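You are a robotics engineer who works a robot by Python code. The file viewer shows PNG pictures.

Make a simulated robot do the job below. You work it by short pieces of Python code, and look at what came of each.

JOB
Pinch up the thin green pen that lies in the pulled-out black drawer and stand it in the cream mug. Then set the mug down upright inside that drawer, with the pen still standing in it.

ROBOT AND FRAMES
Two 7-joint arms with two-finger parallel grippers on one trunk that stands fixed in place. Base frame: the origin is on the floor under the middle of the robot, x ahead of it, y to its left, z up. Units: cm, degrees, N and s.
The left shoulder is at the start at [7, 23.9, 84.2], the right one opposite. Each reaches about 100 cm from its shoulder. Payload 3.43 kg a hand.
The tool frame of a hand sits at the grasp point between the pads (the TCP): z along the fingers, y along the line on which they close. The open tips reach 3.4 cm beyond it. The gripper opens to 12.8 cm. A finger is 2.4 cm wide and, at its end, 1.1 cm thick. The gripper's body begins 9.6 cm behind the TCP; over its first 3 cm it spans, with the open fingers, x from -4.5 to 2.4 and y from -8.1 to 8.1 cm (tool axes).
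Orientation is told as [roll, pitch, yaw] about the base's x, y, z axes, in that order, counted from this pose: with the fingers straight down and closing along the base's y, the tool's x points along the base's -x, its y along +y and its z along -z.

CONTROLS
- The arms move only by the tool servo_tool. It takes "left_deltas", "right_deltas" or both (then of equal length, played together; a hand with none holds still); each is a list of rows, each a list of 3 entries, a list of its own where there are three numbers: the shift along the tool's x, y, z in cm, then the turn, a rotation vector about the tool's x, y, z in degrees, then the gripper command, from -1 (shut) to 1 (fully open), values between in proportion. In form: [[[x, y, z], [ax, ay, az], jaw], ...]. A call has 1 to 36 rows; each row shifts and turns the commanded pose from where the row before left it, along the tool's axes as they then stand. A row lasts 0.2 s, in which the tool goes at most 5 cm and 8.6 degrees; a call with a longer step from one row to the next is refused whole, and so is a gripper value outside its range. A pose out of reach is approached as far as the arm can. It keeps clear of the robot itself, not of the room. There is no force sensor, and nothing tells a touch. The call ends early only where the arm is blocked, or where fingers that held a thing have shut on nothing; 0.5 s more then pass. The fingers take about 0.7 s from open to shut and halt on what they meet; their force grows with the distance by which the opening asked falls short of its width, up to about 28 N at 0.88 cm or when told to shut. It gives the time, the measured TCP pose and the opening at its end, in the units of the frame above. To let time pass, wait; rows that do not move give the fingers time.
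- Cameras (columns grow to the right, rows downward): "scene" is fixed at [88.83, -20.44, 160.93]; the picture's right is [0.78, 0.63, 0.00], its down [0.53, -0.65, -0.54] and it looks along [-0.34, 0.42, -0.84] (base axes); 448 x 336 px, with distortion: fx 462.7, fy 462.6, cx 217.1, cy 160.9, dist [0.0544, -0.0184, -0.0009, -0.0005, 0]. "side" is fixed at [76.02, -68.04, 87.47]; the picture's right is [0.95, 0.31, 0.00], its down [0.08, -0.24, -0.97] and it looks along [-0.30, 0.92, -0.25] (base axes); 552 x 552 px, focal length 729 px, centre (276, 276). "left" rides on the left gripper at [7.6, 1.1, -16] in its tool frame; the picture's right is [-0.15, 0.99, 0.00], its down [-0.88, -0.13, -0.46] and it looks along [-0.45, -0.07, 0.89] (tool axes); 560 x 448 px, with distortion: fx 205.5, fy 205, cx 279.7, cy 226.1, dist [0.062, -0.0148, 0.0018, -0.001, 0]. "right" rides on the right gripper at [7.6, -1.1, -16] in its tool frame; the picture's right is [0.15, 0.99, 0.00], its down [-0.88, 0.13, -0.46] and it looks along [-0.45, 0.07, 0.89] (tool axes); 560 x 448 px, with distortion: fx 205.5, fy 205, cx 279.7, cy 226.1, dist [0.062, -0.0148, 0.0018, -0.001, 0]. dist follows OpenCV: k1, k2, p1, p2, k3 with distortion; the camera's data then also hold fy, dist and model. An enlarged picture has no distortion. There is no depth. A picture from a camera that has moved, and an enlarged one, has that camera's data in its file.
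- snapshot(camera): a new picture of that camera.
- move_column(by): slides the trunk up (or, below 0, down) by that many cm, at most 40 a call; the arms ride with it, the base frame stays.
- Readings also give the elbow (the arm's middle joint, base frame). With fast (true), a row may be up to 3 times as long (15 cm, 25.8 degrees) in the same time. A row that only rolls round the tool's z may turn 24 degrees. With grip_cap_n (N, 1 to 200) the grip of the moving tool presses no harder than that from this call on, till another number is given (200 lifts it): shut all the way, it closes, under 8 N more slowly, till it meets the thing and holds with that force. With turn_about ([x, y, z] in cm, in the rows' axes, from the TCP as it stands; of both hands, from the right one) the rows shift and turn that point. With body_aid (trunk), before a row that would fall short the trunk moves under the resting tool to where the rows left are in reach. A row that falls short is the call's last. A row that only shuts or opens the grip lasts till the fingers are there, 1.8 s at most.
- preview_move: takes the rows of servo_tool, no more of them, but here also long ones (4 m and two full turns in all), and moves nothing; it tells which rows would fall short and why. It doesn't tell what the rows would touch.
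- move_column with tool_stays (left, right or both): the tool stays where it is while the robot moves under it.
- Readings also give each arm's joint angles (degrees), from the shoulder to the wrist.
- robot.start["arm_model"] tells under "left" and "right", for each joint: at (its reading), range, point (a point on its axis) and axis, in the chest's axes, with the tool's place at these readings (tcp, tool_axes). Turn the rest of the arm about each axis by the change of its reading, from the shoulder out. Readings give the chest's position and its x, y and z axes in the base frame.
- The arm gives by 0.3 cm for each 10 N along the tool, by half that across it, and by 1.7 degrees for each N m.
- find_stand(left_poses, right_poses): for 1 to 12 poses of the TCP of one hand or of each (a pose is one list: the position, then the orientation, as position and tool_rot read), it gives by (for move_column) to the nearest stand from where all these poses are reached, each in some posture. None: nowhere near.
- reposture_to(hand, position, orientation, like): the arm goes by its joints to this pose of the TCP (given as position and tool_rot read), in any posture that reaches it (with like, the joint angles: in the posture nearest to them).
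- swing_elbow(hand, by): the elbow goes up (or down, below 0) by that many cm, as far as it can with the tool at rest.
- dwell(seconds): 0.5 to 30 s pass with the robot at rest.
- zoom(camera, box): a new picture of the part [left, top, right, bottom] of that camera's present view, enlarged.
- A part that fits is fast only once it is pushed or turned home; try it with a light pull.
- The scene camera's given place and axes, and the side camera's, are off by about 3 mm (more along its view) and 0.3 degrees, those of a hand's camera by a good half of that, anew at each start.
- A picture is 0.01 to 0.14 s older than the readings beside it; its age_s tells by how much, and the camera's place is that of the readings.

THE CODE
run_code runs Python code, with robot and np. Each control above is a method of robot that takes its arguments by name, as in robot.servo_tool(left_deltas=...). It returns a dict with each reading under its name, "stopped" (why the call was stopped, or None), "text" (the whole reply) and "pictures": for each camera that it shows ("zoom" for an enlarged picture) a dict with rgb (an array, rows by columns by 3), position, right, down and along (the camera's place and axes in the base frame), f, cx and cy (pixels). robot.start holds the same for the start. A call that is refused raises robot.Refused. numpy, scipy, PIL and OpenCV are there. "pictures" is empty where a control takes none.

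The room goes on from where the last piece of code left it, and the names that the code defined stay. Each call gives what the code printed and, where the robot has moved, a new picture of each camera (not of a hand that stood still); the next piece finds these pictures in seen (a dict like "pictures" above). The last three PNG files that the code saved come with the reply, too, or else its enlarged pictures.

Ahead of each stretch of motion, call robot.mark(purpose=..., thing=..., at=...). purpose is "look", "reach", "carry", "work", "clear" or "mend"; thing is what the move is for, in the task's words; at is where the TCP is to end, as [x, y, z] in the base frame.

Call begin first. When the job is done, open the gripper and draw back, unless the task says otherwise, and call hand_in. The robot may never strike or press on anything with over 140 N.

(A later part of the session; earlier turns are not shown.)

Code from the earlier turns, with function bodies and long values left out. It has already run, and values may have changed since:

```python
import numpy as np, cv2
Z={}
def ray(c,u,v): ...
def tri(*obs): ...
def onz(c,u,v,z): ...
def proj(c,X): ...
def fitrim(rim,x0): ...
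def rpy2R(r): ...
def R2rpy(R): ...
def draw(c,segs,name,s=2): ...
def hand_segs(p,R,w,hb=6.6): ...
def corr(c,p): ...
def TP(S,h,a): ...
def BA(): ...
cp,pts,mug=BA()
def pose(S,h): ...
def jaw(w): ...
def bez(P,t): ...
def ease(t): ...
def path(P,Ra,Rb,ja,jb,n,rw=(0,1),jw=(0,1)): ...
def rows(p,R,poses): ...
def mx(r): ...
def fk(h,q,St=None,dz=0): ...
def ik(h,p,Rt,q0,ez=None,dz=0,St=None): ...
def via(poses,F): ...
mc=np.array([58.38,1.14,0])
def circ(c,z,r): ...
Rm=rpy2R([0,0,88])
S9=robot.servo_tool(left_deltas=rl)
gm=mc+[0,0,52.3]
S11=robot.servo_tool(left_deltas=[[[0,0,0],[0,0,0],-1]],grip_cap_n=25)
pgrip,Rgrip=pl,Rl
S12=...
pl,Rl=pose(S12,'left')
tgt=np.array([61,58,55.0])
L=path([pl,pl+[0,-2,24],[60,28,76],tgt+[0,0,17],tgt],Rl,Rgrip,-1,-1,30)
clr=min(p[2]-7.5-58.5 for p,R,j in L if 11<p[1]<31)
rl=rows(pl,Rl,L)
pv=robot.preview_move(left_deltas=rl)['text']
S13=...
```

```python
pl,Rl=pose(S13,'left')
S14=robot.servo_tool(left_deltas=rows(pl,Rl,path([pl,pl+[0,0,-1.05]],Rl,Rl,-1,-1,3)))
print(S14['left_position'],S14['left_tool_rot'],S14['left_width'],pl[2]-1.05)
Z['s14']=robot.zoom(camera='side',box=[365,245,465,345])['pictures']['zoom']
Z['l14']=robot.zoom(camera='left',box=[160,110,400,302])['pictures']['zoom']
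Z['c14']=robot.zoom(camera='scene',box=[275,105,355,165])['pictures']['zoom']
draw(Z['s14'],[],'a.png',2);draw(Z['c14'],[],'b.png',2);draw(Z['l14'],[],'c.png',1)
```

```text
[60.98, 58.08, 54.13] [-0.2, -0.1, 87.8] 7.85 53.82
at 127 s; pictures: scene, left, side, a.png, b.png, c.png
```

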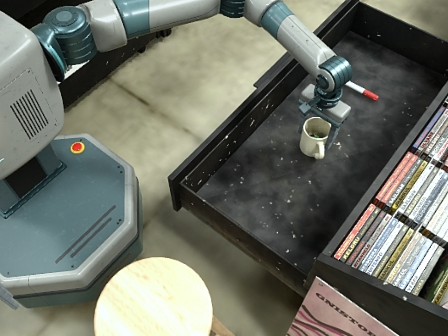

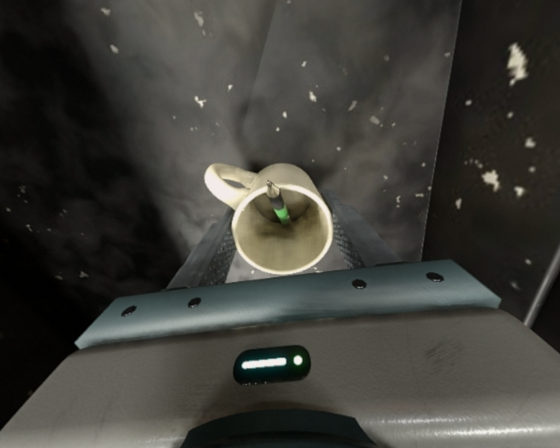

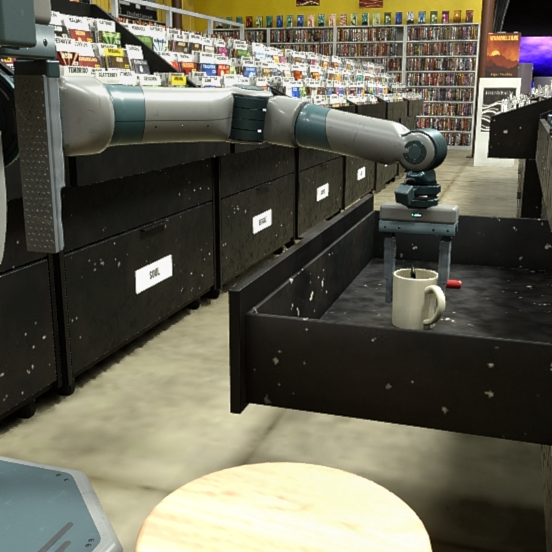

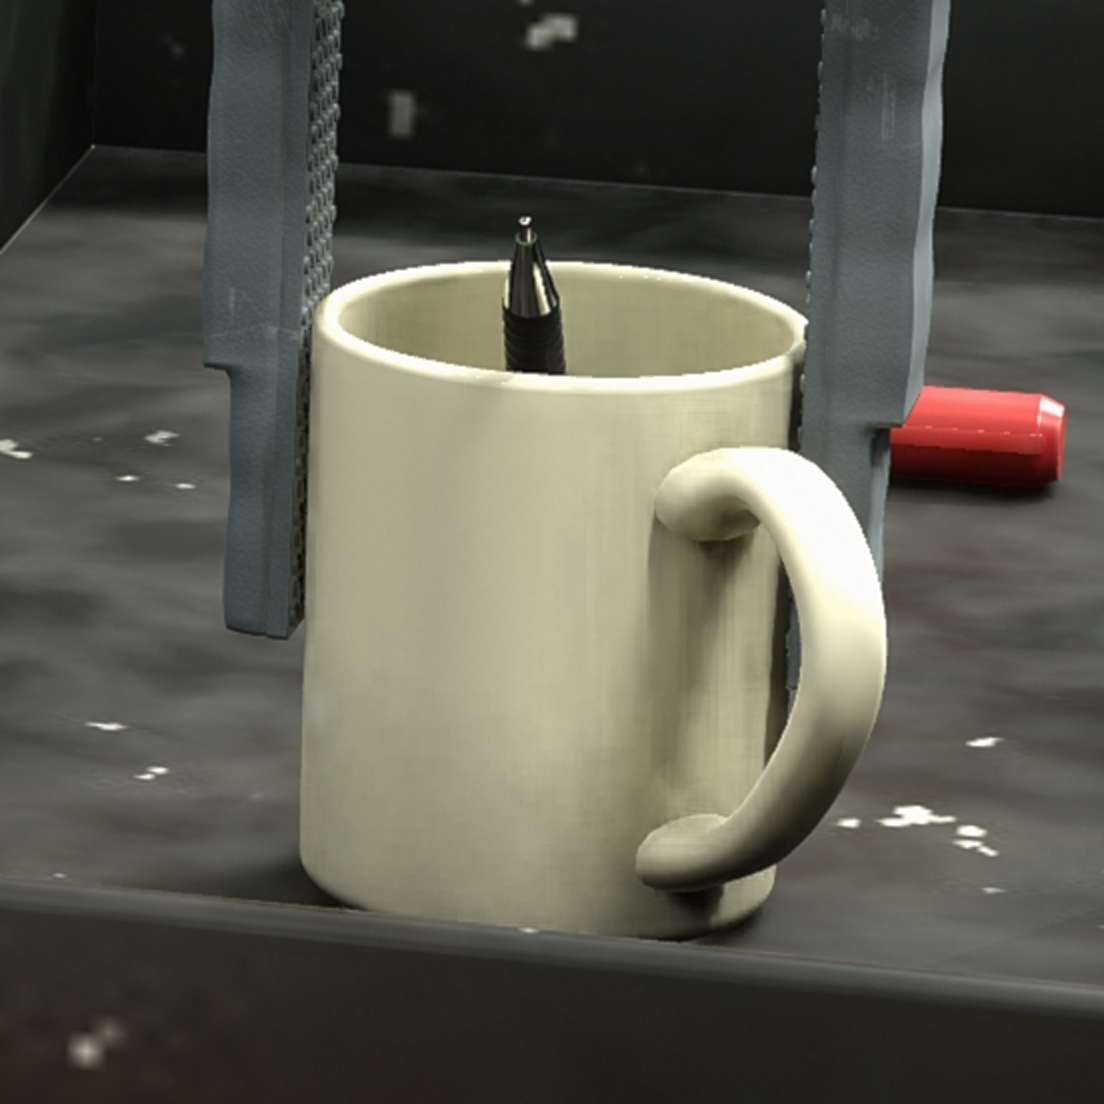

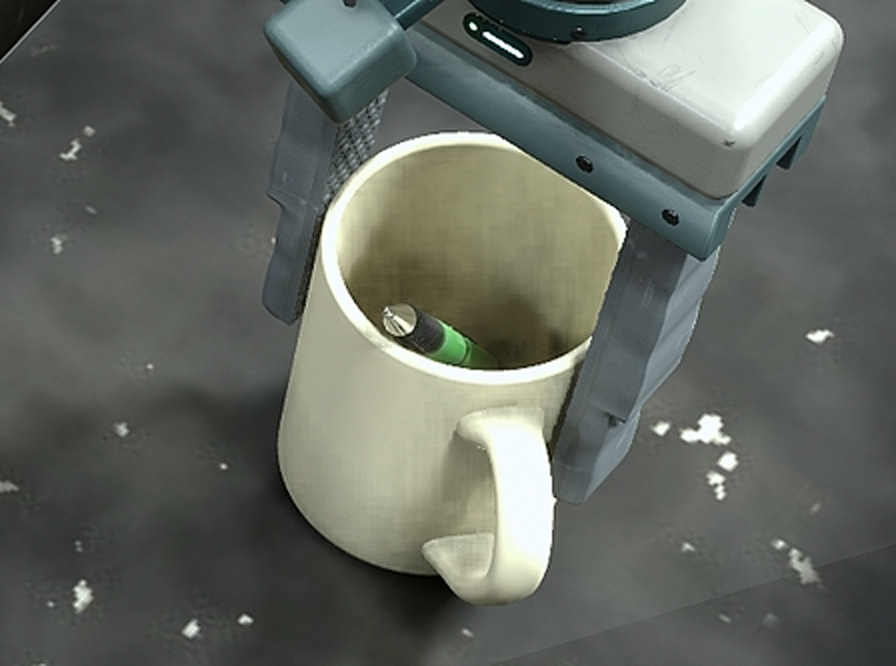

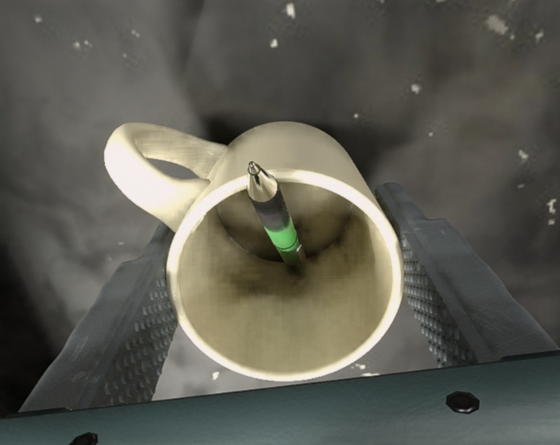

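```python
pl,Rl=pose(S14,'left')
up=pl+[0,0,21]
robot.mark(purpose='clear',thing='cream mug',at=[float(v) for v in up.round(1)])
rl=[[[0,0,0],[0,0,0],jaw(11)]]+rows(pl,Rl,path([pl,up],Rl,Rl,jaw(11),1,10))
S15=robot.servo_tool(left_deltas=rl)
print(S15['text'])
Z['s15']=robot.zoom(camera='side',box=[365,245,465,345])['pictures']['zoom']
Z['l15']=robot.zoom(camera='left',box=[225,110,335,198])['pictures']['zoom']
Z['c15']=robot.zoom(camera='scene',box=[275,105,355,165])['pictures']['zoom']
draw(Z['s15'],[],'a.png',1);draw(Z['c15'],[],'b.png',1);draw(Z['l15'],[],'c.png',1)
```

```text
clock: 131.3
left_position: [60.8, 58.26, 74.82]
left_tool_rot: [-0.3, 0.1, 87.9]
left_width: 12.68
left_joint angles: [107.9, 63.7, -93.5, 73.8, 94.2, -103.9, 98.2]
left_elbow: [27.81, 60.89, 90.2]
right_position: [44.84, -32.02, 80.0]
right_tool_rot: [-0.1, 0.1, 0.0]
right_width: 12.81
right_joint angles: [120.1, 61.3, -92.4, 122.3, -64.7, 102.3, -116.6]
right_elbow: [27.43, -59.79, 94.98]
left joints allow a turn about the tool's z of: [270.0, -70.0]
trunk travel left (down, up): [-31.7, 62.3]
chest position: [0.22, 0.01, 83.6]
chest axes: [[1.0, 0.0, -0.0034], [0.0, 1.0, -0.0006], [0.0034, 0.0006, 1.0]]
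at 133 s; pictures: scene, left, side, a.png, b.png, c.png
```

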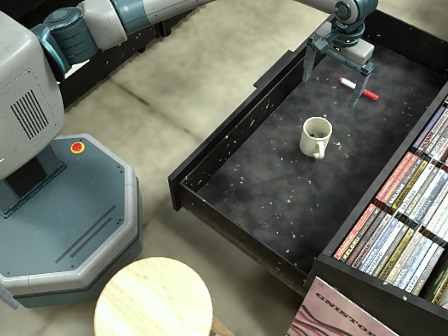

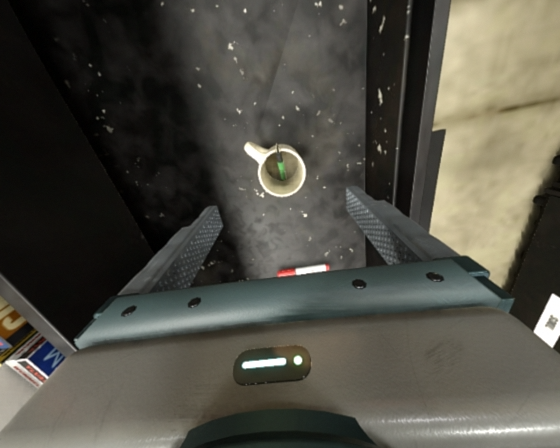

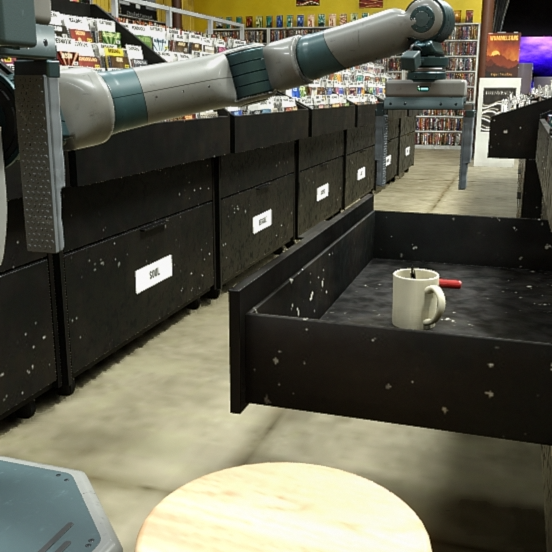

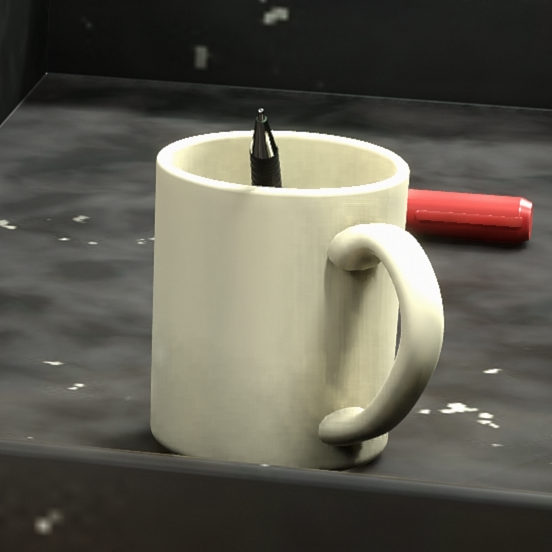

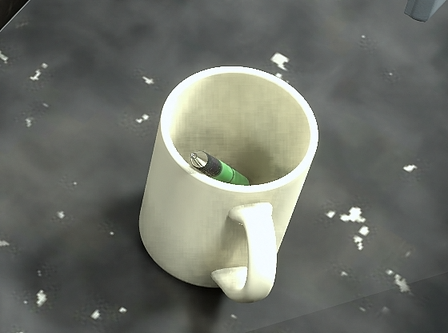

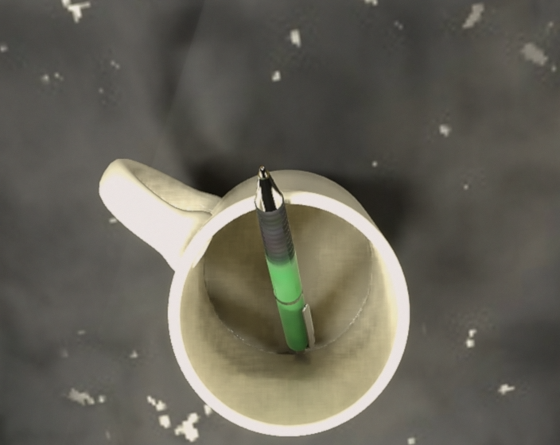

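Request:
hand_in()

```text
Handed in.
```

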